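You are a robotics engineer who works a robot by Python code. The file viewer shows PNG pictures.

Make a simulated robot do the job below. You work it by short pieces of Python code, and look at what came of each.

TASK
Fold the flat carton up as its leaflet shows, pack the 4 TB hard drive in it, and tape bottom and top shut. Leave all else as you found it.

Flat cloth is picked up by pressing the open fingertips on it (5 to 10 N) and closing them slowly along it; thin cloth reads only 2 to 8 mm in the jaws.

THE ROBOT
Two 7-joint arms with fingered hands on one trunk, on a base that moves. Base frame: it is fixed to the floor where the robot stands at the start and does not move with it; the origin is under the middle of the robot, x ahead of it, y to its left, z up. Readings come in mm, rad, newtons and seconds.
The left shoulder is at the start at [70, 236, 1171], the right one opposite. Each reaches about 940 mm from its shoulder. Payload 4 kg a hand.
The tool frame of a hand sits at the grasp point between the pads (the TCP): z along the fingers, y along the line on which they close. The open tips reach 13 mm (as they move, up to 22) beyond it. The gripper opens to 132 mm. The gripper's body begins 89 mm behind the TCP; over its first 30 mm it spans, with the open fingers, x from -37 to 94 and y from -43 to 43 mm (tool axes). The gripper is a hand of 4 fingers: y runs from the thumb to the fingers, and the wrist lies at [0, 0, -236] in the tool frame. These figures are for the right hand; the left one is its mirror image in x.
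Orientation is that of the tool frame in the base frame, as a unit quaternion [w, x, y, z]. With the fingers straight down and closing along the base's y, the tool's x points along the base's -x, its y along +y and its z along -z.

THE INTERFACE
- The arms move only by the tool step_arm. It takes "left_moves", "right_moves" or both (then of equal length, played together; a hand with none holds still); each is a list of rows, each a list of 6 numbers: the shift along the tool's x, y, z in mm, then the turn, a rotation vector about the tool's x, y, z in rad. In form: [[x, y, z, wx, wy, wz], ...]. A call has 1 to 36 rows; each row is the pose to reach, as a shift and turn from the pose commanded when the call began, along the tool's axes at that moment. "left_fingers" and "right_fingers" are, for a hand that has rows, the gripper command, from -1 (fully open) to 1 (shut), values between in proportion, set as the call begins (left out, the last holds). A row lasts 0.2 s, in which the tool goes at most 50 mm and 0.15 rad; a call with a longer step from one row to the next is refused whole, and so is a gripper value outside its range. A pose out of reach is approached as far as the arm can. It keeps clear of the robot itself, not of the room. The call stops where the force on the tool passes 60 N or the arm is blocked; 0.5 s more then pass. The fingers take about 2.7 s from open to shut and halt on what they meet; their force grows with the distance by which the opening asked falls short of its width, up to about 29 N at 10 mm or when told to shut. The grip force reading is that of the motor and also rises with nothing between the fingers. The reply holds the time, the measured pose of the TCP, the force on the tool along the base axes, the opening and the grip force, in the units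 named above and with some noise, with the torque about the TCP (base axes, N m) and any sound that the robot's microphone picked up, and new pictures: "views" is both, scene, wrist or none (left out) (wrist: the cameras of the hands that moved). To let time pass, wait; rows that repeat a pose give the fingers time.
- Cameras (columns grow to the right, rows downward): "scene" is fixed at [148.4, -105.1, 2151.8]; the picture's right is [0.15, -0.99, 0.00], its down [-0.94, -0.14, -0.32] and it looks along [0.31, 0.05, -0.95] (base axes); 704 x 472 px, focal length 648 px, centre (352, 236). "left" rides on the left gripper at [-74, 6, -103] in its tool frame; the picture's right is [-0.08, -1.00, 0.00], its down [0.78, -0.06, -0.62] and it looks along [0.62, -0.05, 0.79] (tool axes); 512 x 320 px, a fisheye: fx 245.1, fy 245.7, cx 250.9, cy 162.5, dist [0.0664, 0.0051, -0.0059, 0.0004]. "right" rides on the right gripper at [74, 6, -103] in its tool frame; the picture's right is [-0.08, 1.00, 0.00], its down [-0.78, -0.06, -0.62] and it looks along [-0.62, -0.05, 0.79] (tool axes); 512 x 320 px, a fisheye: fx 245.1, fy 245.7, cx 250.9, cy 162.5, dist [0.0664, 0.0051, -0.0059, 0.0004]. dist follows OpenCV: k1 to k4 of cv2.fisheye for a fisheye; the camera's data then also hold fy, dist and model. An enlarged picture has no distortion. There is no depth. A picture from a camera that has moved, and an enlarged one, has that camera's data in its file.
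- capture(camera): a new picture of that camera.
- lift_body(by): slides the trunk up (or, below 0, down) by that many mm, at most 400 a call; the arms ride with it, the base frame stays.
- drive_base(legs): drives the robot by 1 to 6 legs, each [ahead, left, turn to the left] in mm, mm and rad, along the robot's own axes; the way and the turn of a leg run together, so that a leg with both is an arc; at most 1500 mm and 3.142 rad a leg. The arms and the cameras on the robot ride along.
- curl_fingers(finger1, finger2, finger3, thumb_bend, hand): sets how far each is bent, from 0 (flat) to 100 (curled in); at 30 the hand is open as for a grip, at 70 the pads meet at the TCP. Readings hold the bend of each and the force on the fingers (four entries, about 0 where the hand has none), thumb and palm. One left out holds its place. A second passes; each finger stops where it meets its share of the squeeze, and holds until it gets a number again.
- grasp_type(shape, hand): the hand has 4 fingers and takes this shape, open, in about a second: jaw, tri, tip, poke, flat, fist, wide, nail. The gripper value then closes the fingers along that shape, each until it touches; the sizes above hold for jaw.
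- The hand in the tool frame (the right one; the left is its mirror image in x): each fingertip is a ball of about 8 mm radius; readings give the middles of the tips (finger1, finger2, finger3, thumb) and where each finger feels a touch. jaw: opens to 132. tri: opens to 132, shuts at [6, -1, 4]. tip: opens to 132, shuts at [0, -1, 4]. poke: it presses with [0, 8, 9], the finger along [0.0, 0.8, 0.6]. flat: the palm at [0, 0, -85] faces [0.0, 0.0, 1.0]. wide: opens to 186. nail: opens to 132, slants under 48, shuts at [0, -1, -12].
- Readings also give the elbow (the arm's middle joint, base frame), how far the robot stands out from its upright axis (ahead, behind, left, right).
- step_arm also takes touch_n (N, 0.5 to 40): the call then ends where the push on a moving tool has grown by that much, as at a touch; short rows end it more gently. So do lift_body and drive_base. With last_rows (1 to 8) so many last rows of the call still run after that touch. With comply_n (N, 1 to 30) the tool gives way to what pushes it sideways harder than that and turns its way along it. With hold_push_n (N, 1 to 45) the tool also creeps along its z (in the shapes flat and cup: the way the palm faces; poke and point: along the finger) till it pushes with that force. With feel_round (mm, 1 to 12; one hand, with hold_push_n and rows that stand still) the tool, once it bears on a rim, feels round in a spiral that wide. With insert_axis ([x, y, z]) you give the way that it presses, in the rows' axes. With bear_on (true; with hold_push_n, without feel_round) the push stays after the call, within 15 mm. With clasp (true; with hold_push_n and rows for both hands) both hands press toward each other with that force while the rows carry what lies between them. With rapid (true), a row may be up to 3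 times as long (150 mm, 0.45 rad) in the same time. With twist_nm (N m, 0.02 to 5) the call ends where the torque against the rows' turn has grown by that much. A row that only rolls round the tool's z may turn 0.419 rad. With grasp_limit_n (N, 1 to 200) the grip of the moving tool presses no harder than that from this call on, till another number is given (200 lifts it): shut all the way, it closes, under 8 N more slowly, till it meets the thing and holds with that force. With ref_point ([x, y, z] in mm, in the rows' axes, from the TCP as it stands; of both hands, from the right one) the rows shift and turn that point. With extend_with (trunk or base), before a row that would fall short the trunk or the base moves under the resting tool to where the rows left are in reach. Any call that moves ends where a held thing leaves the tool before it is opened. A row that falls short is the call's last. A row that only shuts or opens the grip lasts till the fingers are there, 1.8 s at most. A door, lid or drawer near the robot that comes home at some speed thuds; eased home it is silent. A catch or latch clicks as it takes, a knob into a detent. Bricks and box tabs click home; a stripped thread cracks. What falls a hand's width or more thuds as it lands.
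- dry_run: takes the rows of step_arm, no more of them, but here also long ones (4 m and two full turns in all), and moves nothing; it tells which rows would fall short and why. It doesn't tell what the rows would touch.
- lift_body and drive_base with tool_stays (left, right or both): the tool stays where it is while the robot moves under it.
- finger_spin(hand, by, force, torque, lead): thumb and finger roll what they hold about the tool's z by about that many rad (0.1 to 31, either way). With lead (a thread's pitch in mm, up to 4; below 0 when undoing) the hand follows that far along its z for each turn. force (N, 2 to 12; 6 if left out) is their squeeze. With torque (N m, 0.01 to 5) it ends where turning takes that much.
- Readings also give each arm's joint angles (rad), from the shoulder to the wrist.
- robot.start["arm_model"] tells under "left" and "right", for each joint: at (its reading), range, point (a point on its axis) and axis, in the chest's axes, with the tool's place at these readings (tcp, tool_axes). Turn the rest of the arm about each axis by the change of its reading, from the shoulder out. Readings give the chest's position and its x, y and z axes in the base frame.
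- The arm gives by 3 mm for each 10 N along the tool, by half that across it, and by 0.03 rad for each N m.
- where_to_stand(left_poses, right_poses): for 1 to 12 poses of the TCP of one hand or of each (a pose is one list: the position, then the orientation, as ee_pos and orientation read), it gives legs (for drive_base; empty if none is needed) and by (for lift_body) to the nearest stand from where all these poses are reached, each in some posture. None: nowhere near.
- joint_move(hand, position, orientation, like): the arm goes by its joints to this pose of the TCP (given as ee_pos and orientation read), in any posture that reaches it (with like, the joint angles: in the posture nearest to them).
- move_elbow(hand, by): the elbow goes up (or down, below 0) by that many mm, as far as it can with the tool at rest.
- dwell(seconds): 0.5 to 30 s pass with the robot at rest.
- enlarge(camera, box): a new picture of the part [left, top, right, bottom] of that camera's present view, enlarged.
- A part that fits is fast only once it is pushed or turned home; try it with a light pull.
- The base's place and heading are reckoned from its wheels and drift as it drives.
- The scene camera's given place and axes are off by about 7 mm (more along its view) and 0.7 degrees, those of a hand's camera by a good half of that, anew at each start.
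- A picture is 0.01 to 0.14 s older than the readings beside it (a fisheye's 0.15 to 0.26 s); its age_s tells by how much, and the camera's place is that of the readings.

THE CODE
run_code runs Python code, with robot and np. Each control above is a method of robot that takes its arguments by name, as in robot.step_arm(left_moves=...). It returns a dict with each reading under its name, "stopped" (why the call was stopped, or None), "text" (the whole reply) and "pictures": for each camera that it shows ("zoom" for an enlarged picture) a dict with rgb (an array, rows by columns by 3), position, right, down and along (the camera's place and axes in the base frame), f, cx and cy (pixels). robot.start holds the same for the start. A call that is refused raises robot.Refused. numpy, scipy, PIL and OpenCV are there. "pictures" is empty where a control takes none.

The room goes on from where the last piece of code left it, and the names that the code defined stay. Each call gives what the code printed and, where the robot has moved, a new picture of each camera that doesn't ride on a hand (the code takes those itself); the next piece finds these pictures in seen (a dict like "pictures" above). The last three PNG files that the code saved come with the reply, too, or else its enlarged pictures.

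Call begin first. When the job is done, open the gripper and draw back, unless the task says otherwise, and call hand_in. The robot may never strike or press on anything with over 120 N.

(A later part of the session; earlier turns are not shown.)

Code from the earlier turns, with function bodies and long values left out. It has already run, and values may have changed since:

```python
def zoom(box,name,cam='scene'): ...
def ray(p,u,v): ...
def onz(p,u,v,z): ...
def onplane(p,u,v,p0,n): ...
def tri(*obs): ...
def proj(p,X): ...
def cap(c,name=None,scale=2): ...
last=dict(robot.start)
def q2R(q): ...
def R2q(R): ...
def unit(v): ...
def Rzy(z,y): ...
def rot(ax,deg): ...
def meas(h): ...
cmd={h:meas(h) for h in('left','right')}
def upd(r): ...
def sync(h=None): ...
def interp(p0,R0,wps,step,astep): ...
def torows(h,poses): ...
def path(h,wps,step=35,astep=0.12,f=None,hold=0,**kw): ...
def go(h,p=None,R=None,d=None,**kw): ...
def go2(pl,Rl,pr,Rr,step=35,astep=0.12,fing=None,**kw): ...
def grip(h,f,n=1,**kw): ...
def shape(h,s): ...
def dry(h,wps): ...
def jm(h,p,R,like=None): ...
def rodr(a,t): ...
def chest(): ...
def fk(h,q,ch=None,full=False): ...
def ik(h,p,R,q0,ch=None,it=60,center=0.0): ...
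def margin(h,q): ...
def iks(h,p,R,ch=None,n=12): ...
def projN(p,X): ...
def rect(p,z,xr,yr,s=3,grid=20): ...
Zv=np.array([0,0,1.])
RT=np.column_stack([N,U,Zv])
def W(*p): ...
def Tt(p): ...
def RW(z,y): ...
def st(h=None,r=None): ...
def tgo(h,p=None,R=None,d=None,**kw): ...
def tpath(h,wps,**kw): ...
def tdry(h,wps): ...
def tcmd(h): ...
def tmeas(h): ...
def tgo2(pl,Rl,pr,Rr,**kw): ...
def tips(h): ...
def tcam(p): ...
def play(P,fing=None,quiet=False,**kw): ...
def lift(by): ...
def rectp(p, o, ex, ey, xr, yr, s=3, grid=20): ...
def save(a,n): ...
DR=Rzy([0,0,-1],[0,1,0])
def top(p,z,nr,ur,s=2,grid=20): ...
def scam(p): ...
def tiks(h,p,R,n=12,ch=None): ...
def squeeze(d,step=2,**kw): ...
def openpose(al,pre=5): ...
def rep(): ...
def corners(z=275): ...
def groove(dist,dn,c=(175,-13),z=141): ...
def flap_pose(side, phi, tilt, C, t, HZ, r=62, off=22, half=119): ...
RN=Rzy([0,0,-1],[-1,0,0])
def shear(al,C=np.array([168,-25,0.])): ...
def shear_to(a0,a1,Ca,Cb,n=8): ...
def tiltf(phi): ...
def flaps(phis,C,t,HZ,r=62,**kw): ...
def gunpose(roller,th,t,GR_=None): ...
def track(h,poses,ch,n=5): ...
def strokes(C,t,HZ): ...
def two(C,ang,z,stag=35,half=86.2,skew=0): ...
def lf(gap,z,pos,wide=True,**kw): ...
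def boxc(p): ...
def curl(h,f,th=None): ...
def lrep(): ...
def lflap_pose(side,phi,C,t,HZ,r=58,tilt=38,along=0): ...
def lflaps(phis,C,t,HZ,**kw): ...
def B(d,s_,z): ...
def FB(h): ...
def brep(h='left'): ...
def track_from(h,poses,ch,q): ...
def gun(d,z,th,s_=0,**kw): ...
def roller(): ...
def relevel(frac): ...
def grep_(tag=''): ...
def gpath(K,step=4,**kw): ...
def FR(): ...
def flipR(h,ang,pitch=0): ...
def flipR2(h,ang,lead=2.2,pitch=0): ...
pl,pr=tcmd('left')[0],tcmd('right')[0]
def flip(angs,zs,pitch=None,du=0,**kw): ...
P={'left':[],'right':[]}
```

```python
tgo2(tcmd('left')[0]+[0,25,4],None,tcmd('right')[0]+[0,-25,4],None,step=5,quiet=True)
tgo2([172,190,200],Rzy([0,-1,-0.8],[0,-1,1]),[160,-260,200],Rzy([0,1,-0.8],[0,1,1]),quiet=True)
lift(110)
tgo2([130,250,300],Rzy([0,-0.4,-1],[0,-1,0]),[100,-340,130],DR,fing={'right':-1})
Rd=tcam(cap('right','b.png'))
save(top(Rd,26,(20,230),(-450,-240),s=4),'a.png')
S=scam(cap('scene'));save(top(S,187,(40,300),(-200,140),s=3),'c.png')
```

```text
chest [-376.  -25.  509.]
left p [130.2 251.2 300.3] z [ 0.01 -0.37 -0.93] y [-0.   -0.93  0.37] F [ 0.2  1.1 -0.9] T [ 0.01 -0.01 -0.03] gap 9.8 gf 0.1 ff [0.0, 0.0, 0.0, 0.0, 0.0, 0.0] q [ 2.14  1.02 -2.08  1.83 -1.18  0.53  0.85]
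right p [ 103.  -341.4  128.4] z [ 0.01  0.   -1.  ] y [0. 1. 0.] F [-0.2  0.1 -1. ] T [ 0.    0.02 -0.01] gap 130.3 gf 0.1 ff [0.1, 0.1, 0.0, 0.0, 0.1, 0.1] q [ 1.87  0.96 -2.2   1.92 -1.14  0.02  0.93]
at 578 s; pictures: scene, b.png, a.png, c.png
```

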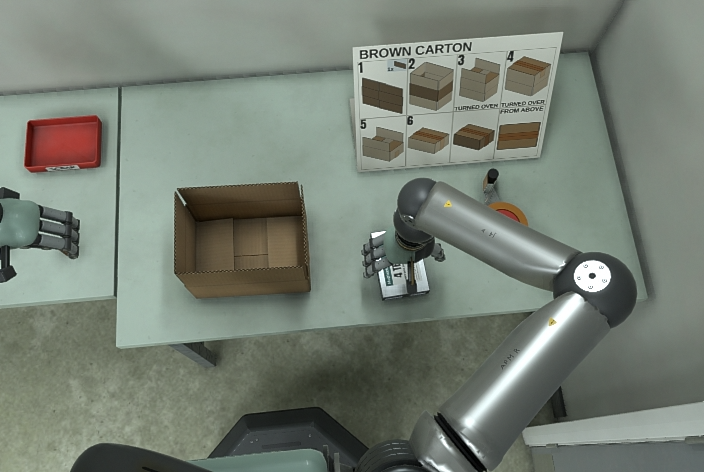

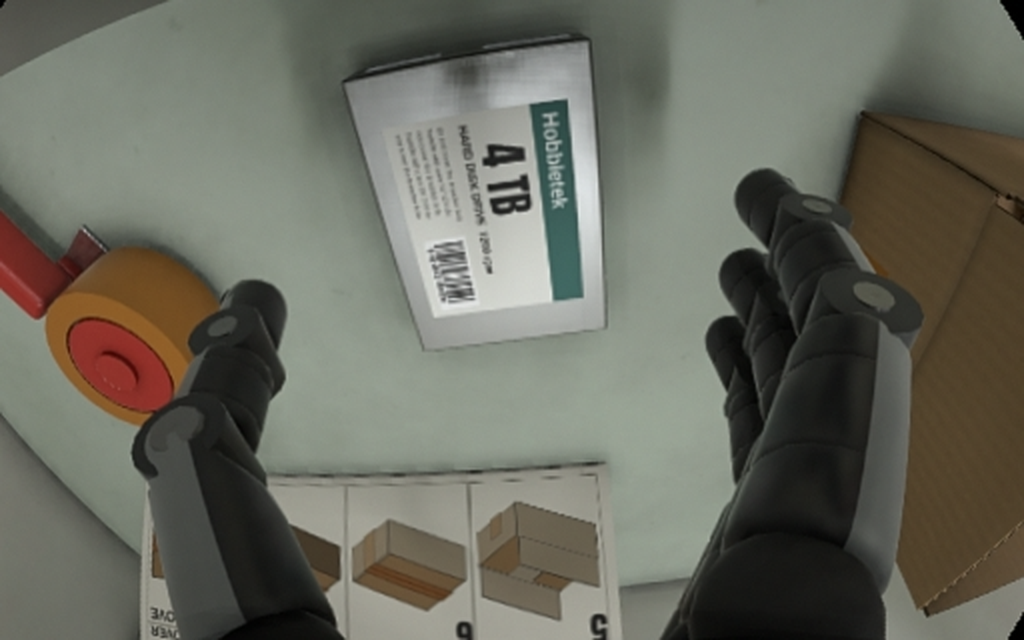

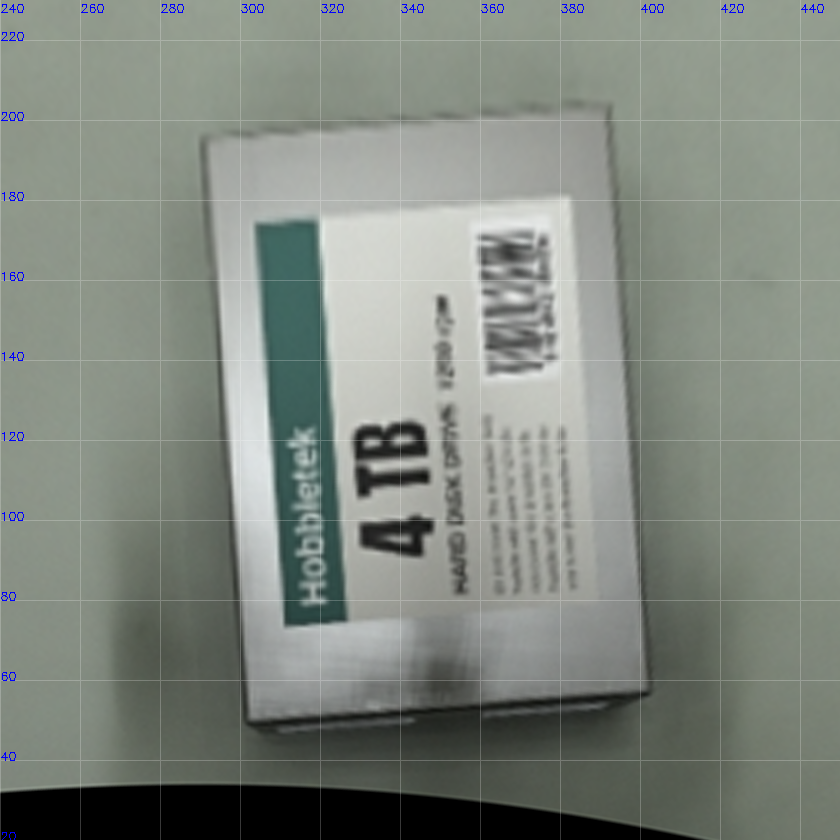

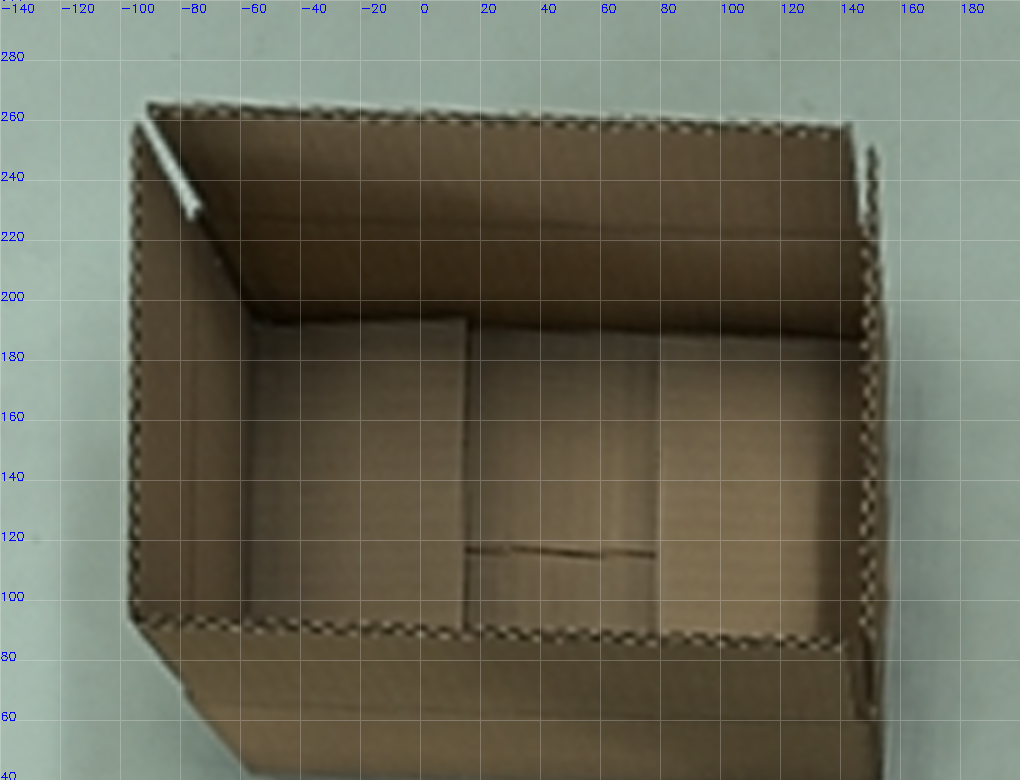

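```python
Rdr=rot([0,0,1],4.2)@DR;dc_=np.array([126.5,-346.5,0])
tgo('right',dc_+[0,0,60],Rdr,quiet=True)
tgo('right',dc_+[0,0,18.5],Rdr,step=5,touch_n=4)
grip('right',1,n=6,grasp_limit_n=200)
tgo('right',d=[0,0,20],step=3)
upd(robot.dwell(seconds=1));st('right');print(last['right_touch'])
Rd=tcam(cap('right','b.png'))
```

```text
right p [ 129.6 -346.3   18.2] z [ 0.01  0.   -1.  ] y [-0.08  1.    0.  ] F [-0.2  0.7  0.3] T [ 0.    0.01 -0.02] gap 132.2 gf 0.0 ff [0.0, 0.1, 0.1, 0.0, 0.0, 0.1] q [ 1.56  0.87 -2.11  1.66 -1.02 -0.06  0.71]
right p [ 129.6 -346.4   18.6] z [ 0.01 -0.   -1.  ] y [-0.08  1.   -0.  ] F [-0.1 -1.1  1.1] T [-0.05  0.02  0.04] gap 99.4 gf 29.1 ff [7.4, 8.8, 8.6, 0.0, 25.7, 0.0] q [ 1.56  0.87 -2.11  1.66 -1.02 -0.06  0.71]
right p [ 130.  -346.7   39.5] z [ 0.01  0.   -1.  ] y [-0.08  1.    0.  ] F [ 0.8  0.5 -7. ] T [-0.02 -0.01  0.01] gap 99.3 gf 29.4 ff [7.5, 8.9, 8.5, 0.1, 24.9, 0.0] q [ 1.6   0.9  -2.09  1.69 -1.06 -0.05  0.72]
right p [ 129.9 -346.6   39.2] z [ 0.01  0.   -1.  ] y [-0.08  1.    0.  ] F [ 0.1 -0.3 -6.7] T [-0.01 -0.01  0.02] gap 99.3 gf 29.2 ff [7.5, 8.7, 8.6, 0.0, 24.9, 0.0] q [ 1.6   0.9  -2.09  1.69 -1.06 -0.05  0.72]
[[23.1, 53.1, 5.6], [-0.8, 53.2, 6.3], [-23.1, 52.6, 6.0], [0.5, -48.7, 5.5]]
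at 588 s; pictures: scene, b.png
```

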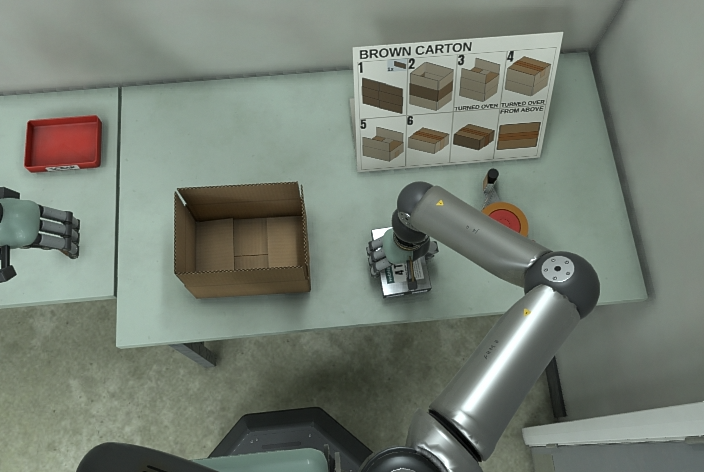

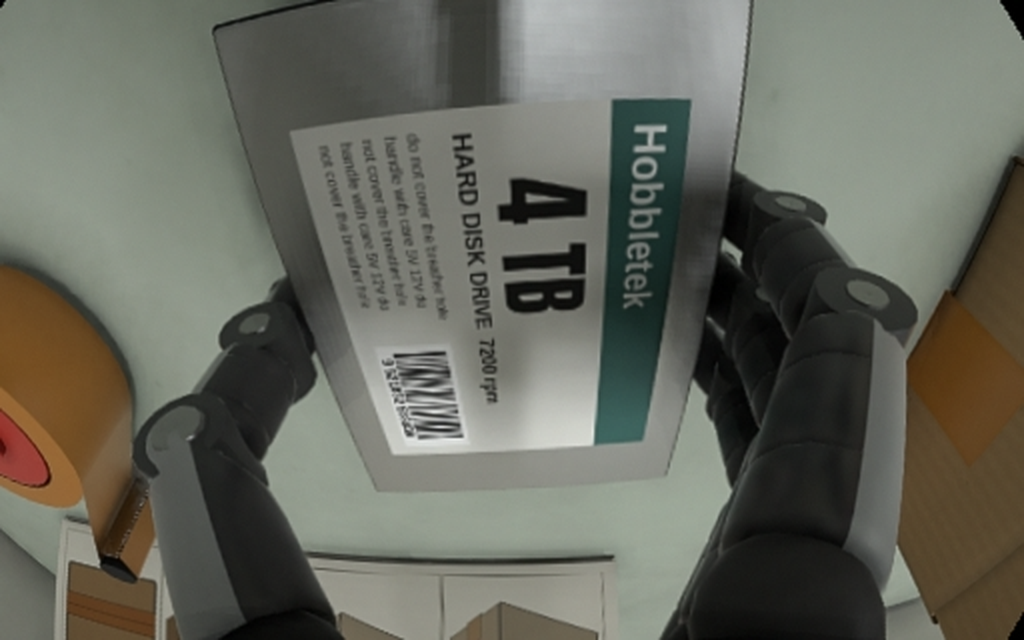

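```python
C=np.array([175,-27.5,0]);Rin=rot([0,0,1],-1.5)@RN
tpath('right',[(dc_+[10,10,245],Rdr),(np.array([160,-200,250]),rot([0,0,1],45)@Rdr),(C+[0,0,245],Rin)],step=22,astep=0.08)
Rd=tcam(cap('right','b.png'))
save(top(Rd,187,(40,300),(-200,140),s=3),'c.png')
```

```text
right p [175.8 -27.2 246.4] z [ 0. -0. -1.] y [-1.    0.02 -0.  ] F [-0.3  0.3 -6.2] T [0.   0.01 0.  ] gap 99.2 gf 28.7 ff [7.4, 8.7, 8.4, 0.1, 24.6, 0.0] q [ 2.03  0.1  -2.07  1.51 -1.15  0.48 -0.14]
at 594 s; pictures: scene, b.png, c.png
```

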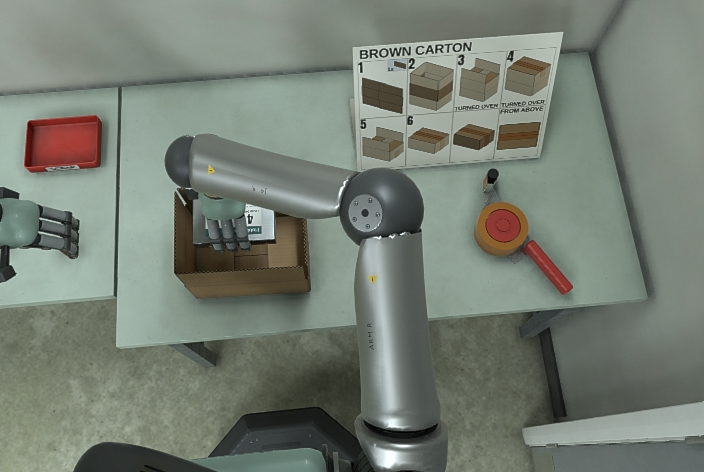

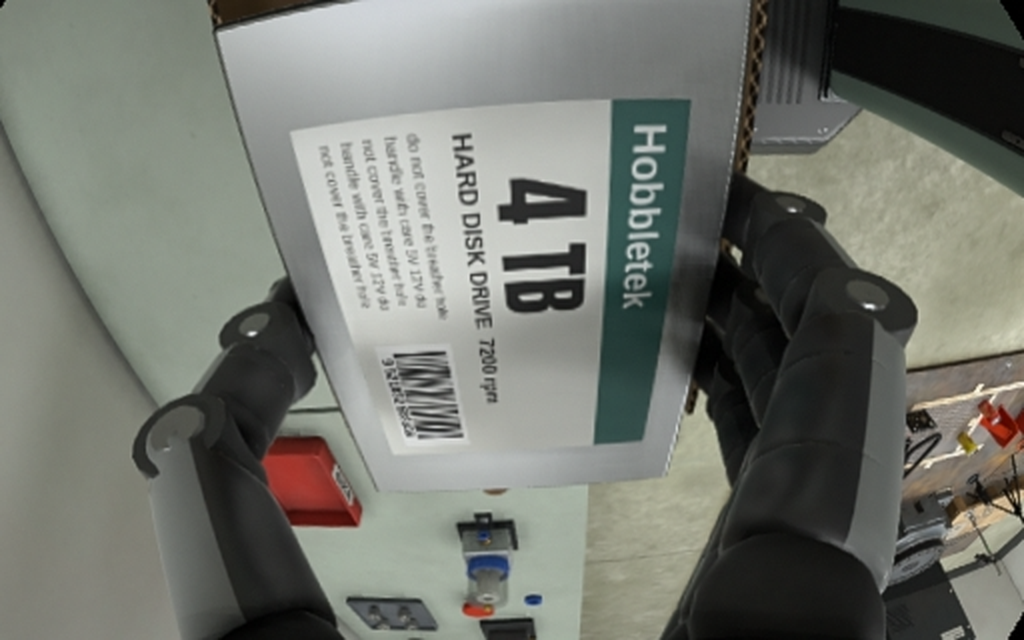

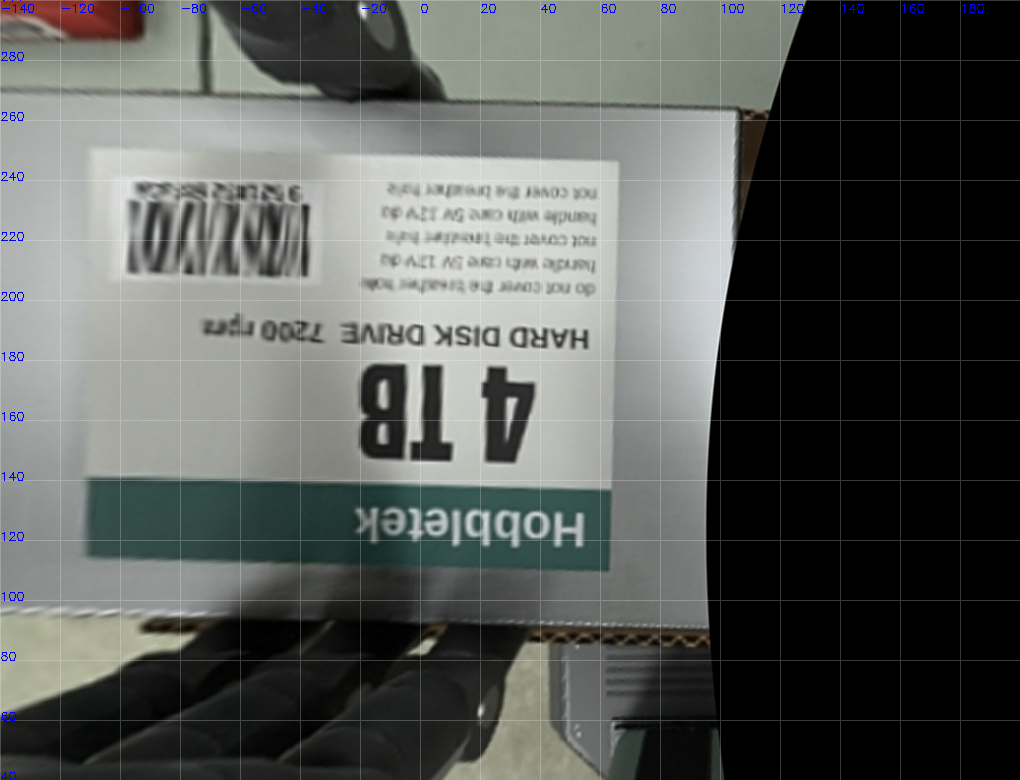

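```python
tgo('right',C+[1,0,60],Rin,step=8,touch_n=4)
for z in(50,44,39,34,31,28,26,24):
    tgo('right',C+[1,0,z],Rin,step=3,quiet=True)
    print(round(tmeas('right')[0][2],1),(RT.T@last['right_force']).round(1))
    if last['right_force'][2]>1.5:break
Rd=tcam(cap('right','b.png'))
```

```text
right p [178.9 -27.   60.1] z [ 0. -0. -1.] y [-1.    0.02 -0.  ] F [-0.3 -0.8 -5.9] T [ 0.02 -0.05  0.01] gap 99.2 gf 29.1 ff [7.4, 8.7, 8.5, 0.0, 24.6, 0.0] q [ 1.68  0.03 -2.21  1.34 -0.96  0.23 -0.18]
50.2 [ 0.5  0.4 -6.5]
44.9 [ 0.4 -0.3 -6.4]
41.1 [-0.  -0.5 -6.7]
33.8 [ 0.   0.  -6.2]
31.3 [-0.6 -0.6 -5.1]
29.4 [-0.5 -0.8 -2.8]
27.7 [ 0.4  0.  -3.3]
27.2 [-0.4 -0.5 -1.5]
at 608 s; pictures: scene, b.png
```

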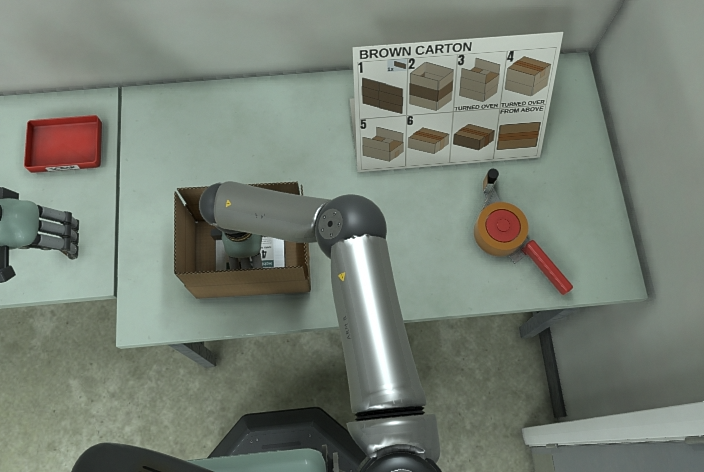

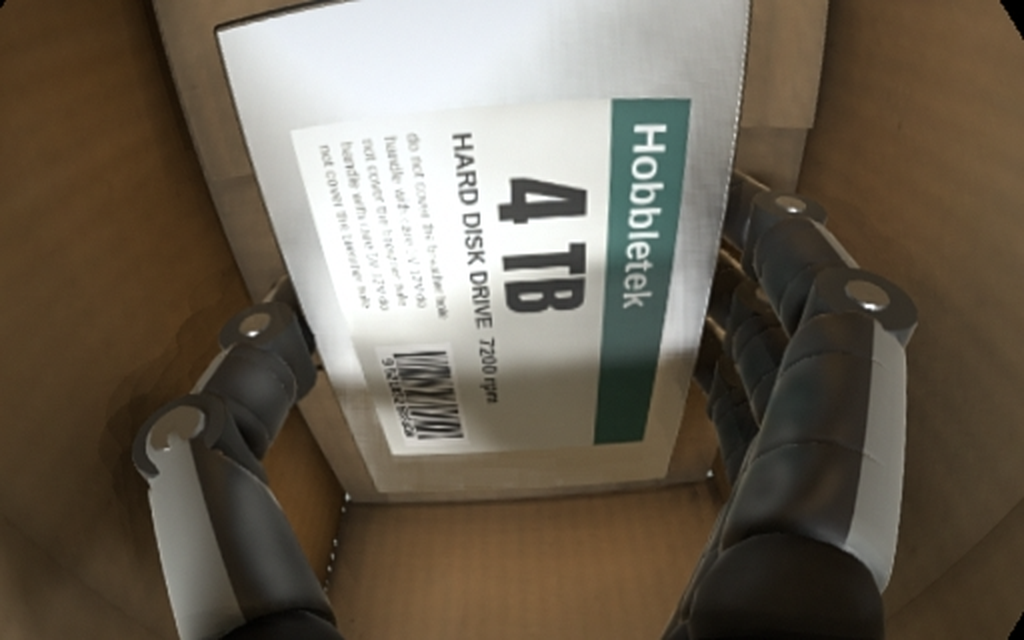

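```python
tgo('right',C+[0,0,22.5],Rin,step=3)
grip('right',-0.7,n=4)
tgo('right',C+[0,0,60],Rin,step=5,touch_n=4)
tgo('right',C+[0,0,250],Rin,step=15,touch_n=4)
Rd=tcam(cap('right','b.png'))
tgo('right',[172,-240,260],Rzy([0,0.45,-1],[0,1,0]),f=0.95,grasp_limit_n=8)
S=scam(cap('scene'));save(top(S,187,(40,300),(-200,140),s=3),'c.png')
```

```text
! right err 4.6 0.004
right p [176.6 -27.1  26.8] z [ 0.  0. -1.] y [-1.    0.02 -0.  ] F [-1.2  0.5  2.4] T [0.07 0.1  0.04] gap 99.2 gf 29.4 ff [7.5, 8.8, 9.2, 0.0, 24.7, 0.0] q [ 1.61  0.   -2.24  1.27 -0.93  0.21 -0.2 ]
  ! right err 4.9 0.005
right p [176.4 -27.1  27.2] z [ 0. -0. -1.] y [-1.    0.02 -0.  ] F [ 0.3 -1.2  0.3] T [-0.01  0.    0.02] gap 113.5 gf 0.0 ff [0.0, 0.0, 0.0, 0.0, 0.0, 0.0] q [ 1.61  0.   -2.23  1.27 -0.94  0.21 -0.2 ]
right p [177.7 -27.1  61.3] z [ 0. -0. -1.] y [-1.    0.02 -0.  ] F [-0.5 -0.1  0.4] T [ 0.02 -0.01 -0.01] gap 113.4 gf 0.2 ff [0.0, 0.0, 0.0, 0.0, 0.0, 0.0] q [ 1.67  0.03 -2.2   1.34 -0.98  0.23 -0.19]
right p [176.7 -28.1 248.8] z [ 0. -0. -1.] y [-1.    0.02 -0.  ] F [-0.8  0.1  0.8] T [0.   0.01 0.  ] gap 113.4 gf 0.0 ff [0.0, 0.1, 0.0, 0.0, 0.0, 0.1] q [ 1.99  0.12 -2.03  1.49 -1.2   0.44 -0.17]
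right p [ 173.3 -242.5  259.6] z [ 0.    0.41 -0.91] y [-0.    0.91  0.41] F [0.3 0.  0. ] T [-0.01  0.01  0.02] gap 31.4 gf 0.1 ff [0.1, 0.0, 0.1, 0.0, 0.0, 0.0] q [ 1.86  0.94 -1.84  1.71 -1.19  0.45  0.87]
at 625 s; pictures: scene, b.png, c.png
```

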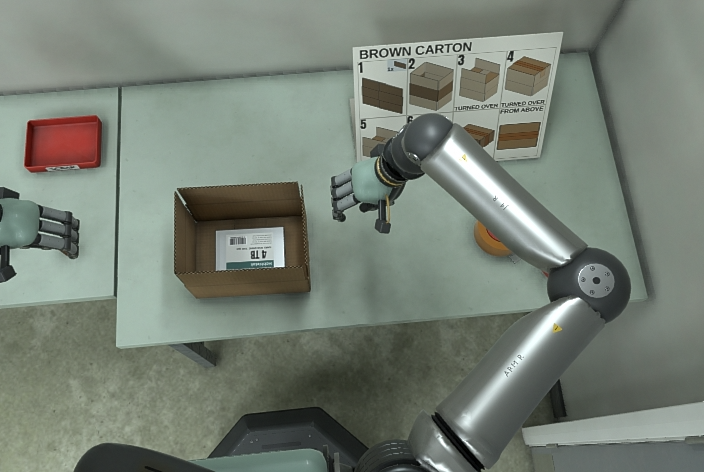

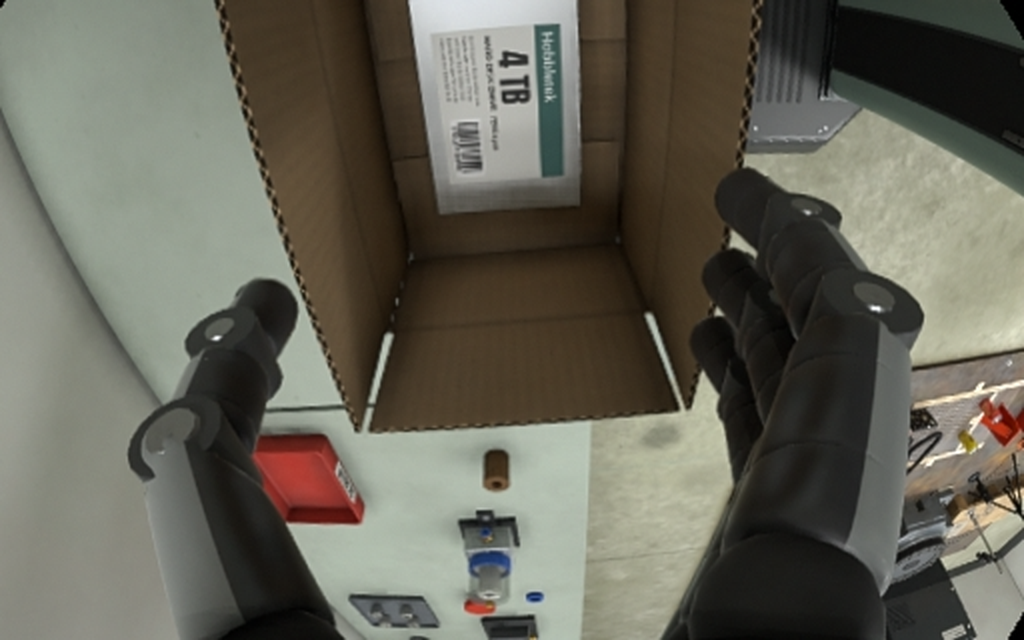

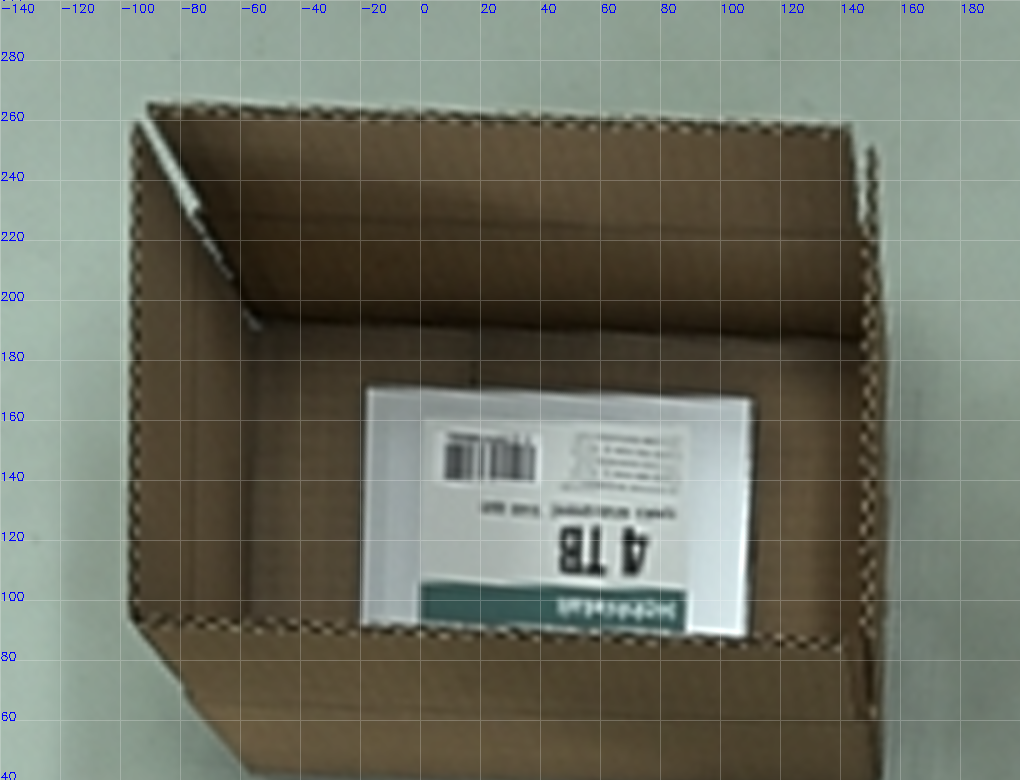

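```python
C=np.array([175,-27.5,0]);t=unit([0.015,1,0]);HZ=102.5
(pl,Rl_),(pr,Rr_)=[flap_pose(sd,-15,28,C,t,HZ,half=121.5,off=20) for sd in(1,-1)]
tgo2(pl+[0,30,80],Rl_,pr+[0,-30,80],Rr_,step=25,fing={'left':1,'right':1},grasp_limit_n=8,quiet=True)
play({h:[cmd[h]]*3 for h in cmd},quiet=True)
tgo2(pl,Rl_,pr,Rr_,step=15)
flaps(np.arange(-10,91,5),C,t,HZ,r=64)
flaps(np.arange(95,126,5),C,t,HZ,r=66)
Lc=tcam(cap('left','b.png'))
flaps(np.arange(118,69,-8),C,t,HZ,r=66,quiet=True)
tgo2(tcmd('left')[0]+[-10,60,100],None,tcmd('right')[0]+[-10,-60,100],None,step=25,quiet=True)
Lc=tcam(cap('left'));Rc=tcam(cap('right'))
a=rectp(Lc,[258,0,0],[0,-1,0],[0,0,1],(-120,180),(35,215),s=3)
b=rectp(Rc,[258,0,0],[0,-1,0],[0,0,1],(-120,180),(35,215),s=3)
save(np.vstack([a,b]),'a.png')
```

```text
left p [199.6 130.3 161.3] z [-0.01 -0.47 -0.88] y [-0.02 -0.88  0.47] F [0.3 0.5 1. ] T [ 0.01 -0.   -0.03] gap 0.0 gf 7.9 ff [0.1, 0.1, 0.1, 0.0, 0.1, 0.1] q [ 1.74  0.71 -2.03  1.57 -0.83  0.44  0.92]
right p [ 195.  -182.5  159.9] z [ 0.    0.47 -0.88] y [0.01 0.88 0.47] F [-0.5 -0.9 -0.2] T [-0.03  0.01  0.  ] gap 0.0 gf 7.8 ff [0.1, 0.0, 0.0, 0.0, 0.1, 0.1] q [ 1.63  0.82 -1.86  1.62 -0.95  0.35  0.89]
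  ! right err 4.4 0.006
left p [198.1  37.6 116.5] z [ 0.   -0.24 -0.97] y [-0.02 -0.97  0.24] F [-0.7  1.4  3.3] T [ 0.05 -0.    0.  ] gap 0.0 gf 7.7 ff [0.1, 0.0, 0.0, 0.0, 0.1, 0.0] q [ 1.72  0.36 -2.07  1.49 -0.91  0.27  1.16]
right p [195.9 -93.1 119. ] z [ 0.01  0.25 -0.97] y [0.01 0.97 0.25] F [ 0.1 -1.1  2.6] T [-0.05  0.03 -0.03] gap 0.0 gf 7.6 ff [0.1, 0.0, 0.0, 0.0, 0.0, 0.0] q [ 1.64  0.46 -1.92  1.52 -1.03  0.18  1.12]
  ! right err 5.3 0.011
left p [197.7  42.1  80. ] z [ 0.01 -0.14 -0.99] y [-0.02 -0.99  0.14] F [ 0.4 -1.2  5.6] T [0.   0.01 0.04] gap 0.0 gf 8.4 ff [0.0, 0.1, 0.1, 0.0, 0.1, 0.0] q [ 1.68  0.26 -2.11  1.42 -0.94  0.22  1.16]
right p [196.3 -94.6  80. ] z [ 0.    0.14 -0.99] y [0.01 0.99 0.14] F [0.4 1.6 4.2] T [ 0.    0.02 -0.01] gap 0.0 gf 8.1 ff [0.0, 0.1, 0.0, 0.1, 0.0, 0.0] q [ 1.6   0.36 -1.97  1.44 -1.05  0.13  1.12]
at 641 s; pictures: scene, b.png, a.png
```

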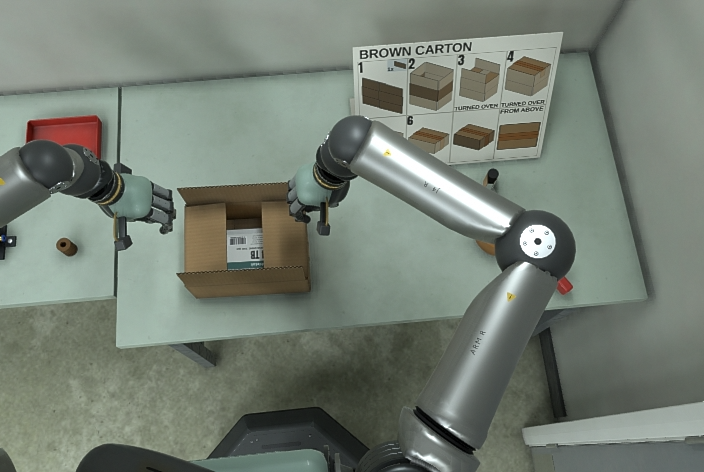

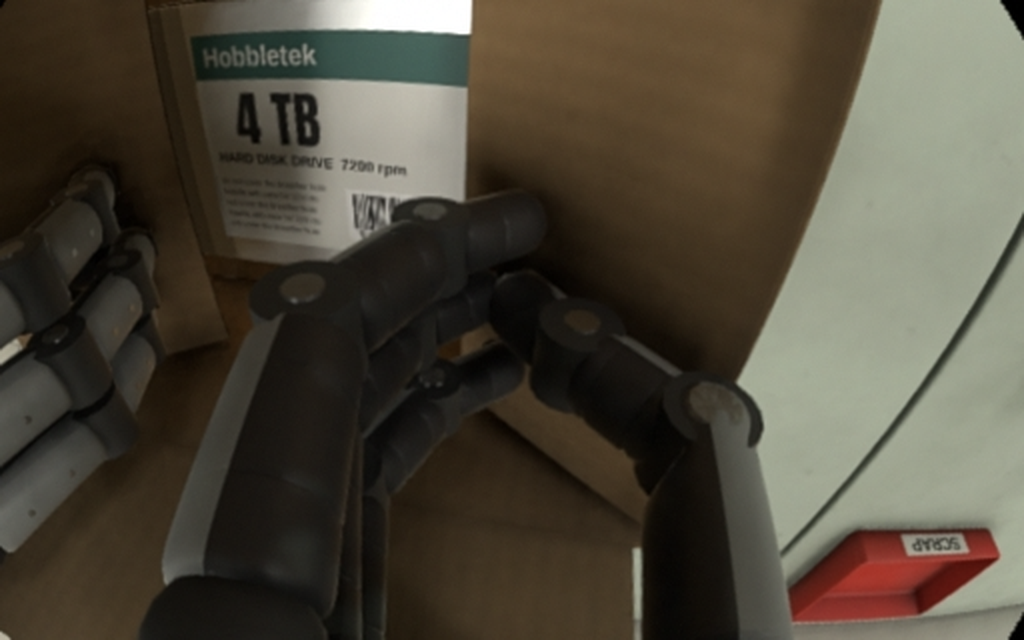

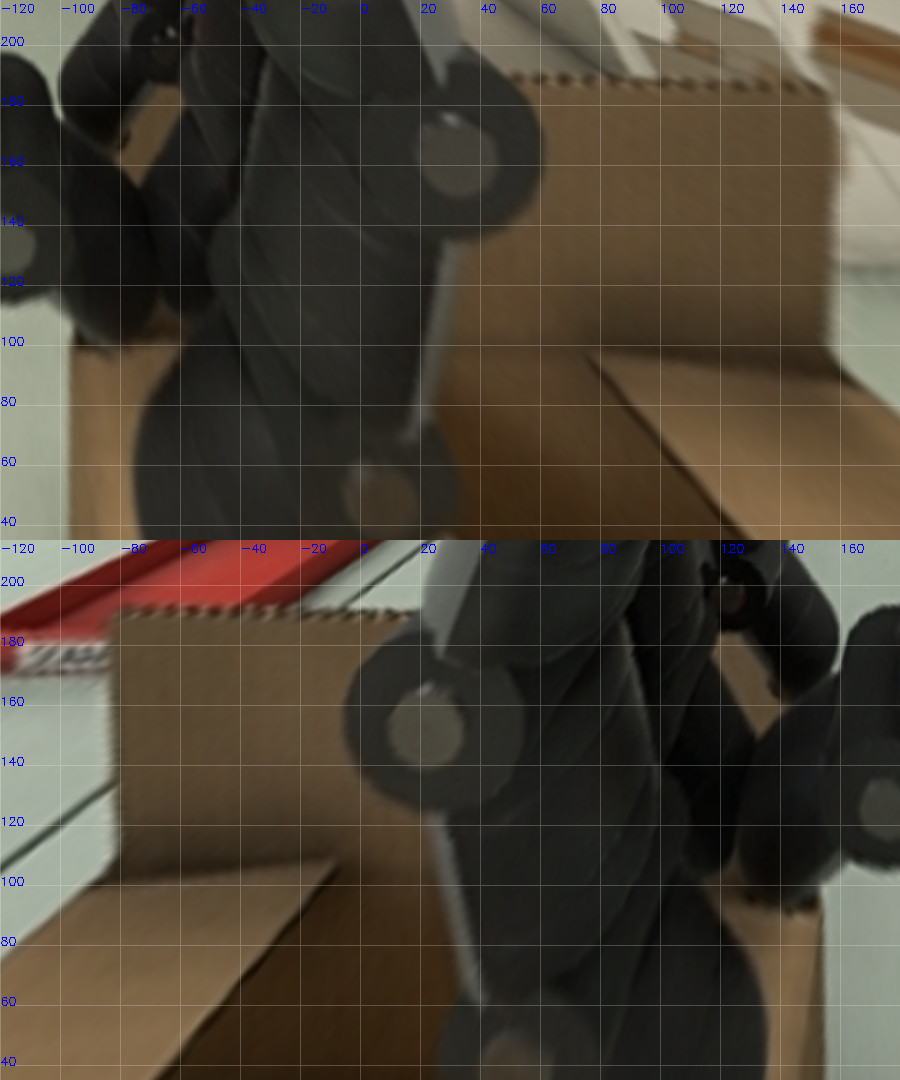

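```python
(pl,Rl_),(pr,Rr_)=[flap_pose(sd,72,tiltf(72),C,t,HZ,half=121.5,off=20,r=66) for sd in(1,-1)]
tgo2(pl,Rl_,pr,Rr_,step=20,quiet=True)
flaps(np.arange(78,125,5),C,t,HZ,r=66)
flaps(np.arange(116,69,-8),C,t,HZ,r=66,quiet=True)
tgo2(tcmd('left')[0]+[-10,60,100],None,tcmd('right')[0]+[-10,-60,100],None,step=25,quiet=True)
Lc=tcam(cap('left'));Rc=tcam(cap('right'))
a=rectp(Lc,[255,0,0],[0,-1,0],[0,0,1],(-120,180),(35,215),s=3)
b=rectp(Rc,[259,0,0],[0,-1,0],[0,0,1],(-120,180),(35,215),s=3)
save(np.vstack([a,b]),'a.png')
```

```text
left p [197.3  42.7  79. ] z [ 0.   -0.14 -0.99] y [-0.02 -0.99  0.14] F [ 0.5 -0.1  4.5] T [-0.   -0.02 -0.01] gap 0.0 gf 7.8 ff [0.0, 0.0, 0.0, 0.0, 0.1, 0.0] q [ 1.65  0.26 -2.12  1.4  -0.92  0.22  1.15]
right p [196.6 -96.4  79.9] z [ 0.01  0.15 -0.99] y [0.01 0.99 0.15] F [-0.2 -0.   3.4] T [-0.04 -0.03  0.02] gap 0.0 gf 7.6 ff [0.1, 0.1, 0.1, 0.1, 0.1, 0.1] q [ 1.57  0.37 -1.96  1.43 -1.04  0.11  1.11]
at 649 s; pictures: scene, a.png
```

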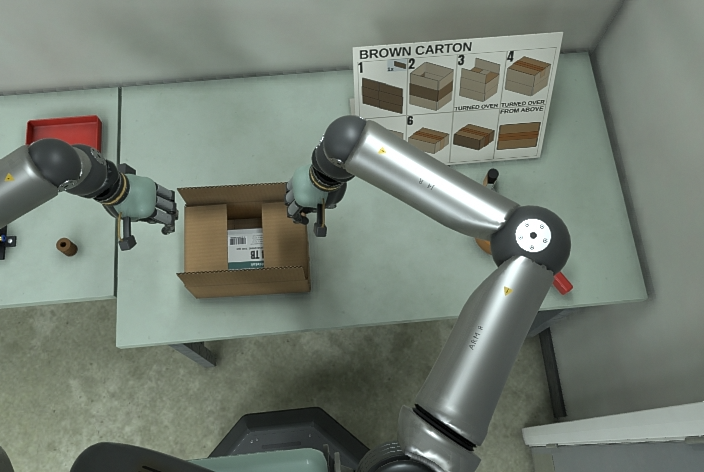

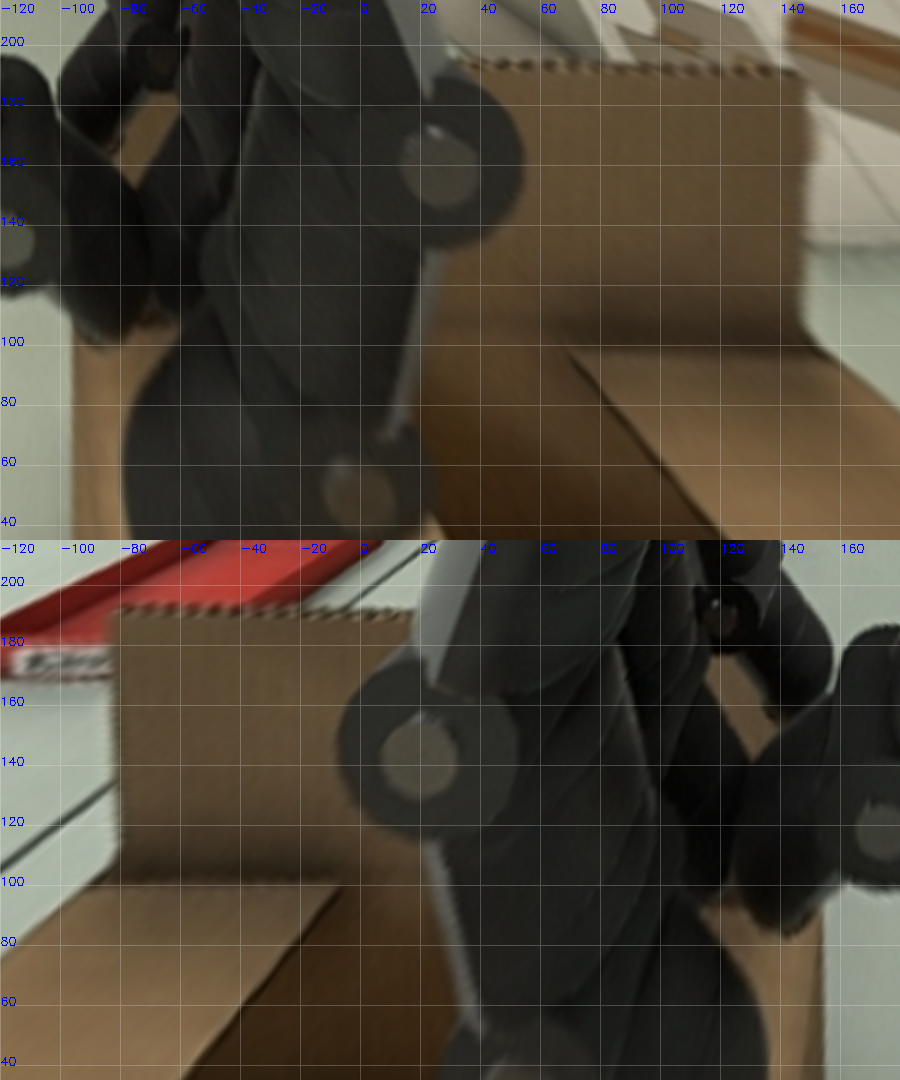

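```python
C=np.array([175,-27.5,0]);C1=np.array([180,-25,0.]);a0=-1.75;a1_=65.5
(a,Ra),(b,Rb)=two(C,a0,166)
tgo2(a+[0,0,75],Ra,b+[0,0,75],Rb,fing={'left':0.35,'right':0.35},quiet=True)
P={'left':[(W(a),RT@Ra)],'right':[(W(b),RT@Rb)]}
for i in range(1,19):
    (a1,Ra1),(b1,Rb1)=two(C+(C1-C)*i/18,a0+(a1_-a0)*i/18,166.5)
    P['left'].append((W(a1),RT@Ra1));P['right'].append((W(b1),RT@Rb1))
r=robot.dry_run(left_moves=torows('left',P['left']),right_moves=torows('right',P['right']));print(r['text'])
if 'every row' in r['text']:
    tgo2(a,Ra,b,Rb,step=15,touch_n=5,quiet=True)
    play({h:[cmd[h]]*4 for h in cmd},{'left':1,'right':1},grasp_limit_n=22)
    play({h:P[h][1:] for h in P})
    play({h:[cmd[h]]*3 for h in cmd},{'left':0.4,'right':0.4},quiet=True)
    tgo2(tcmd('left')[0]+[0,0,75],None,tcmd('right')[0]+[0,0,75],None,step=20,quiet=True)
    tgo2([180,200,260],Rzy([0,-0.3,-1],[0,-1,0]),[130,-280,260],Rzy(-Zv,[-1,0,0]),quiet=True)
    tgo('right',None,Rzy([0,0.3,-1],[0,1,0]),quiet=True)
    S=corners(191)
```

```text
every row is in reach
left fingertips at the last pose, as now bent (base frame): [[482.0, 227.0, 960.0], [505.0, 224.0, 960.0], [527.0, 219.0, 960.0], [516.0, 283.0, 962.0]]
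right fingertips at the last pose, as now bent (base frame): [[566.0, 36.0, 960.0], [543.0, 39.0, 960.0], [521.0, 45.0, 960.0], [554.0, 99.0, 962.0]]
left p [260.8   6.3 164.5] z [ 0.    0.01 -1.  ] y [-1.    0.03 -0.  ] F [-0.8 -0.4 -0.5] T [0.03 0.07 0.04] gap 0.0 gf 21.9 ff [7.4, 7.4, 6.3, 0.0, 20.3, 0.0] q [ 1.8  -0.08 -2.25  1.   -1.08  0.55 -0.48]
right p [ 89.3 -60.3 164.8] z [ 0.  0. -1.] y [-1.    0.03 -0.  ] F [-1.  -0.1  0.1] T [0.01 0.06 0.  ] gap 0.3 gf 21.8 ff [7.3, 7.1, 6.7, 0.1, 19.8, 0.0] q [ 1.85  0.26 -2.02  1.86 -1.13  0.15  0.05]
left p [183.   68.3 167.6] z [ 0.  0. -1.] y [-0.41 -0.91 -0.  ] F [ 1.6 -1.9  0.2] T [-0.06  0.    0.03] gap 0.0 gf 22.0 ff [7.7, 7.1, 6.7, 0.1, 21.2, 0.1] q [ 1.77  0.3  -1.97  1.52 -1.23  0.2   0.77]
right p [ 178.5 -117.7  166.1] z [ 0.01  0.   -1.  ] y [-0.41 -0.91 -0.  ] F [ 0.4  1.  -0.9] T [-0.01  0.03 -0.01] gap 0.1 gf 21.4 ff [6.0, 6.3, 6.7, 0.0, 20.2, 0.0] q [ 1.94  0.28 -2.24  1.63 -0.99  0.31 -1.37]
at 674 s; pictures: scene, a.png
```

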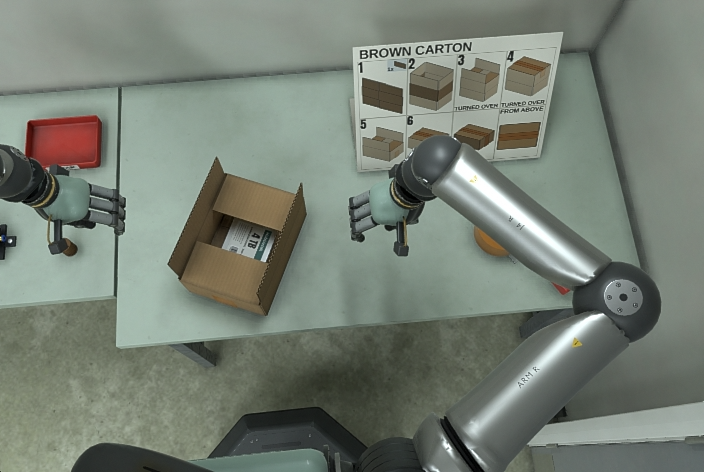

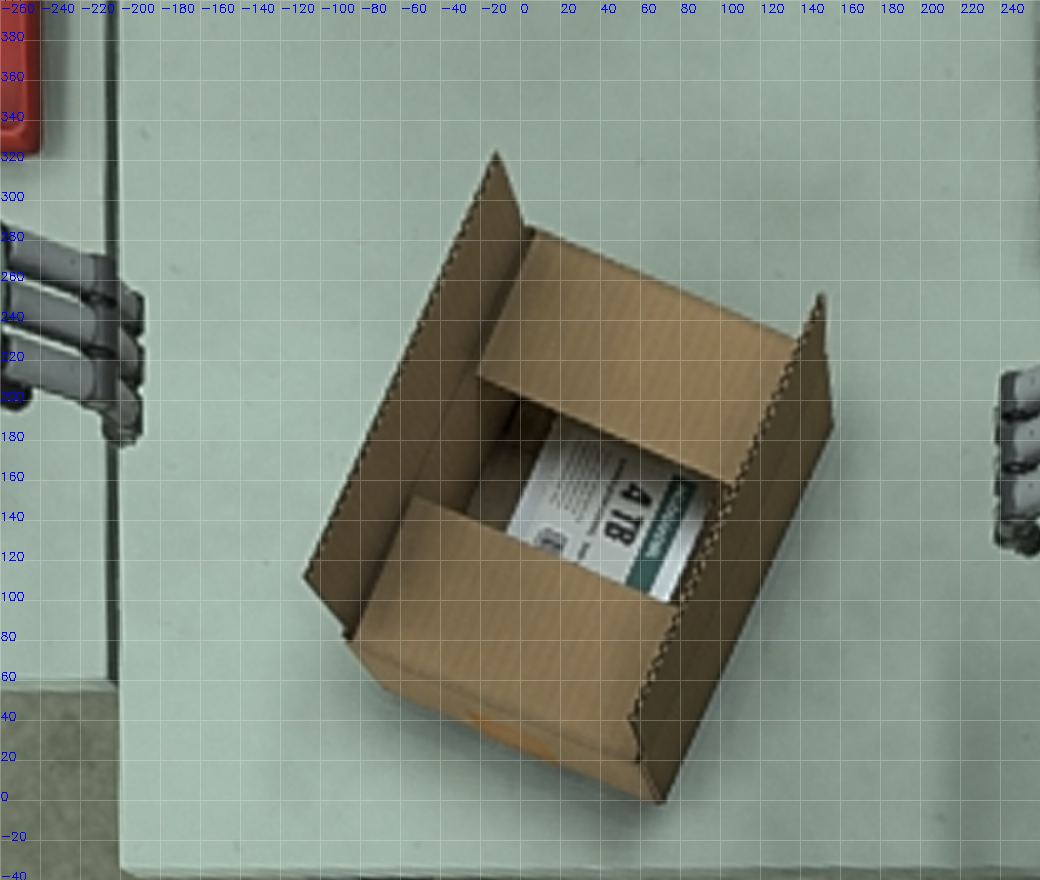

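```python
C=np.array([182,-22.5,0]);t=unit([-213,96,0]);ss=np.cross(t,Zv);HZ=105.5
(pl,Rl_),(pr,Rr_)=[lflap_pose(sd,-16,C,t,HZ) for sd in(1,-1)]
tgo2(pl+20*ss+[0,0,80],Rl_,pr-20*ss+[0,0,80],Rr_,fing={'left':0.95,'right':0.95},grasp_limit_n=8,quiet=True)
play({h:[cmd[h]]*4 for h in cmd},quiet=True)
tgo2(pl,Rl_,pr,Rr_,step=15,quiet=True)
for rng_ in(np.arange(-10,21,5),[25,30],[35,40],np.arange(45,61,5),np.arange(65,81,5)):
    lflaps(rng_,C,t,HZ,quiet=True);print(rng_[-1],FB('left'),FB('right'))
    if np.linalg.norm(FB('left'))>20:break
Sz=scam(zoom([150,140,330,330],'a.png'))
```

```text
20 [-0.2  5.9  0.3] [ 1.8 -6.7  0. ]
  ! left err 4.5 0.006
30 [1.  7.8 0.1] [-0.2 -7.7  1.6]
  ! left err 4.6 0.006
40 [0.1 7.5 2. ] [ 0.4 -7.2  1.9]
  ! left err 6.8 0.008
  ! right err 4.8 0.008
60 [0.1 8.  6. ] [ 0.2 -7.3  5.8]
  ! left err 4.7 0.009
  ! right err 5.2 0.01
80 [-1.7  1.8  6.3] [ 0.5 -2.3  6.2]
at 686 s; pictures: scene, a.png
```

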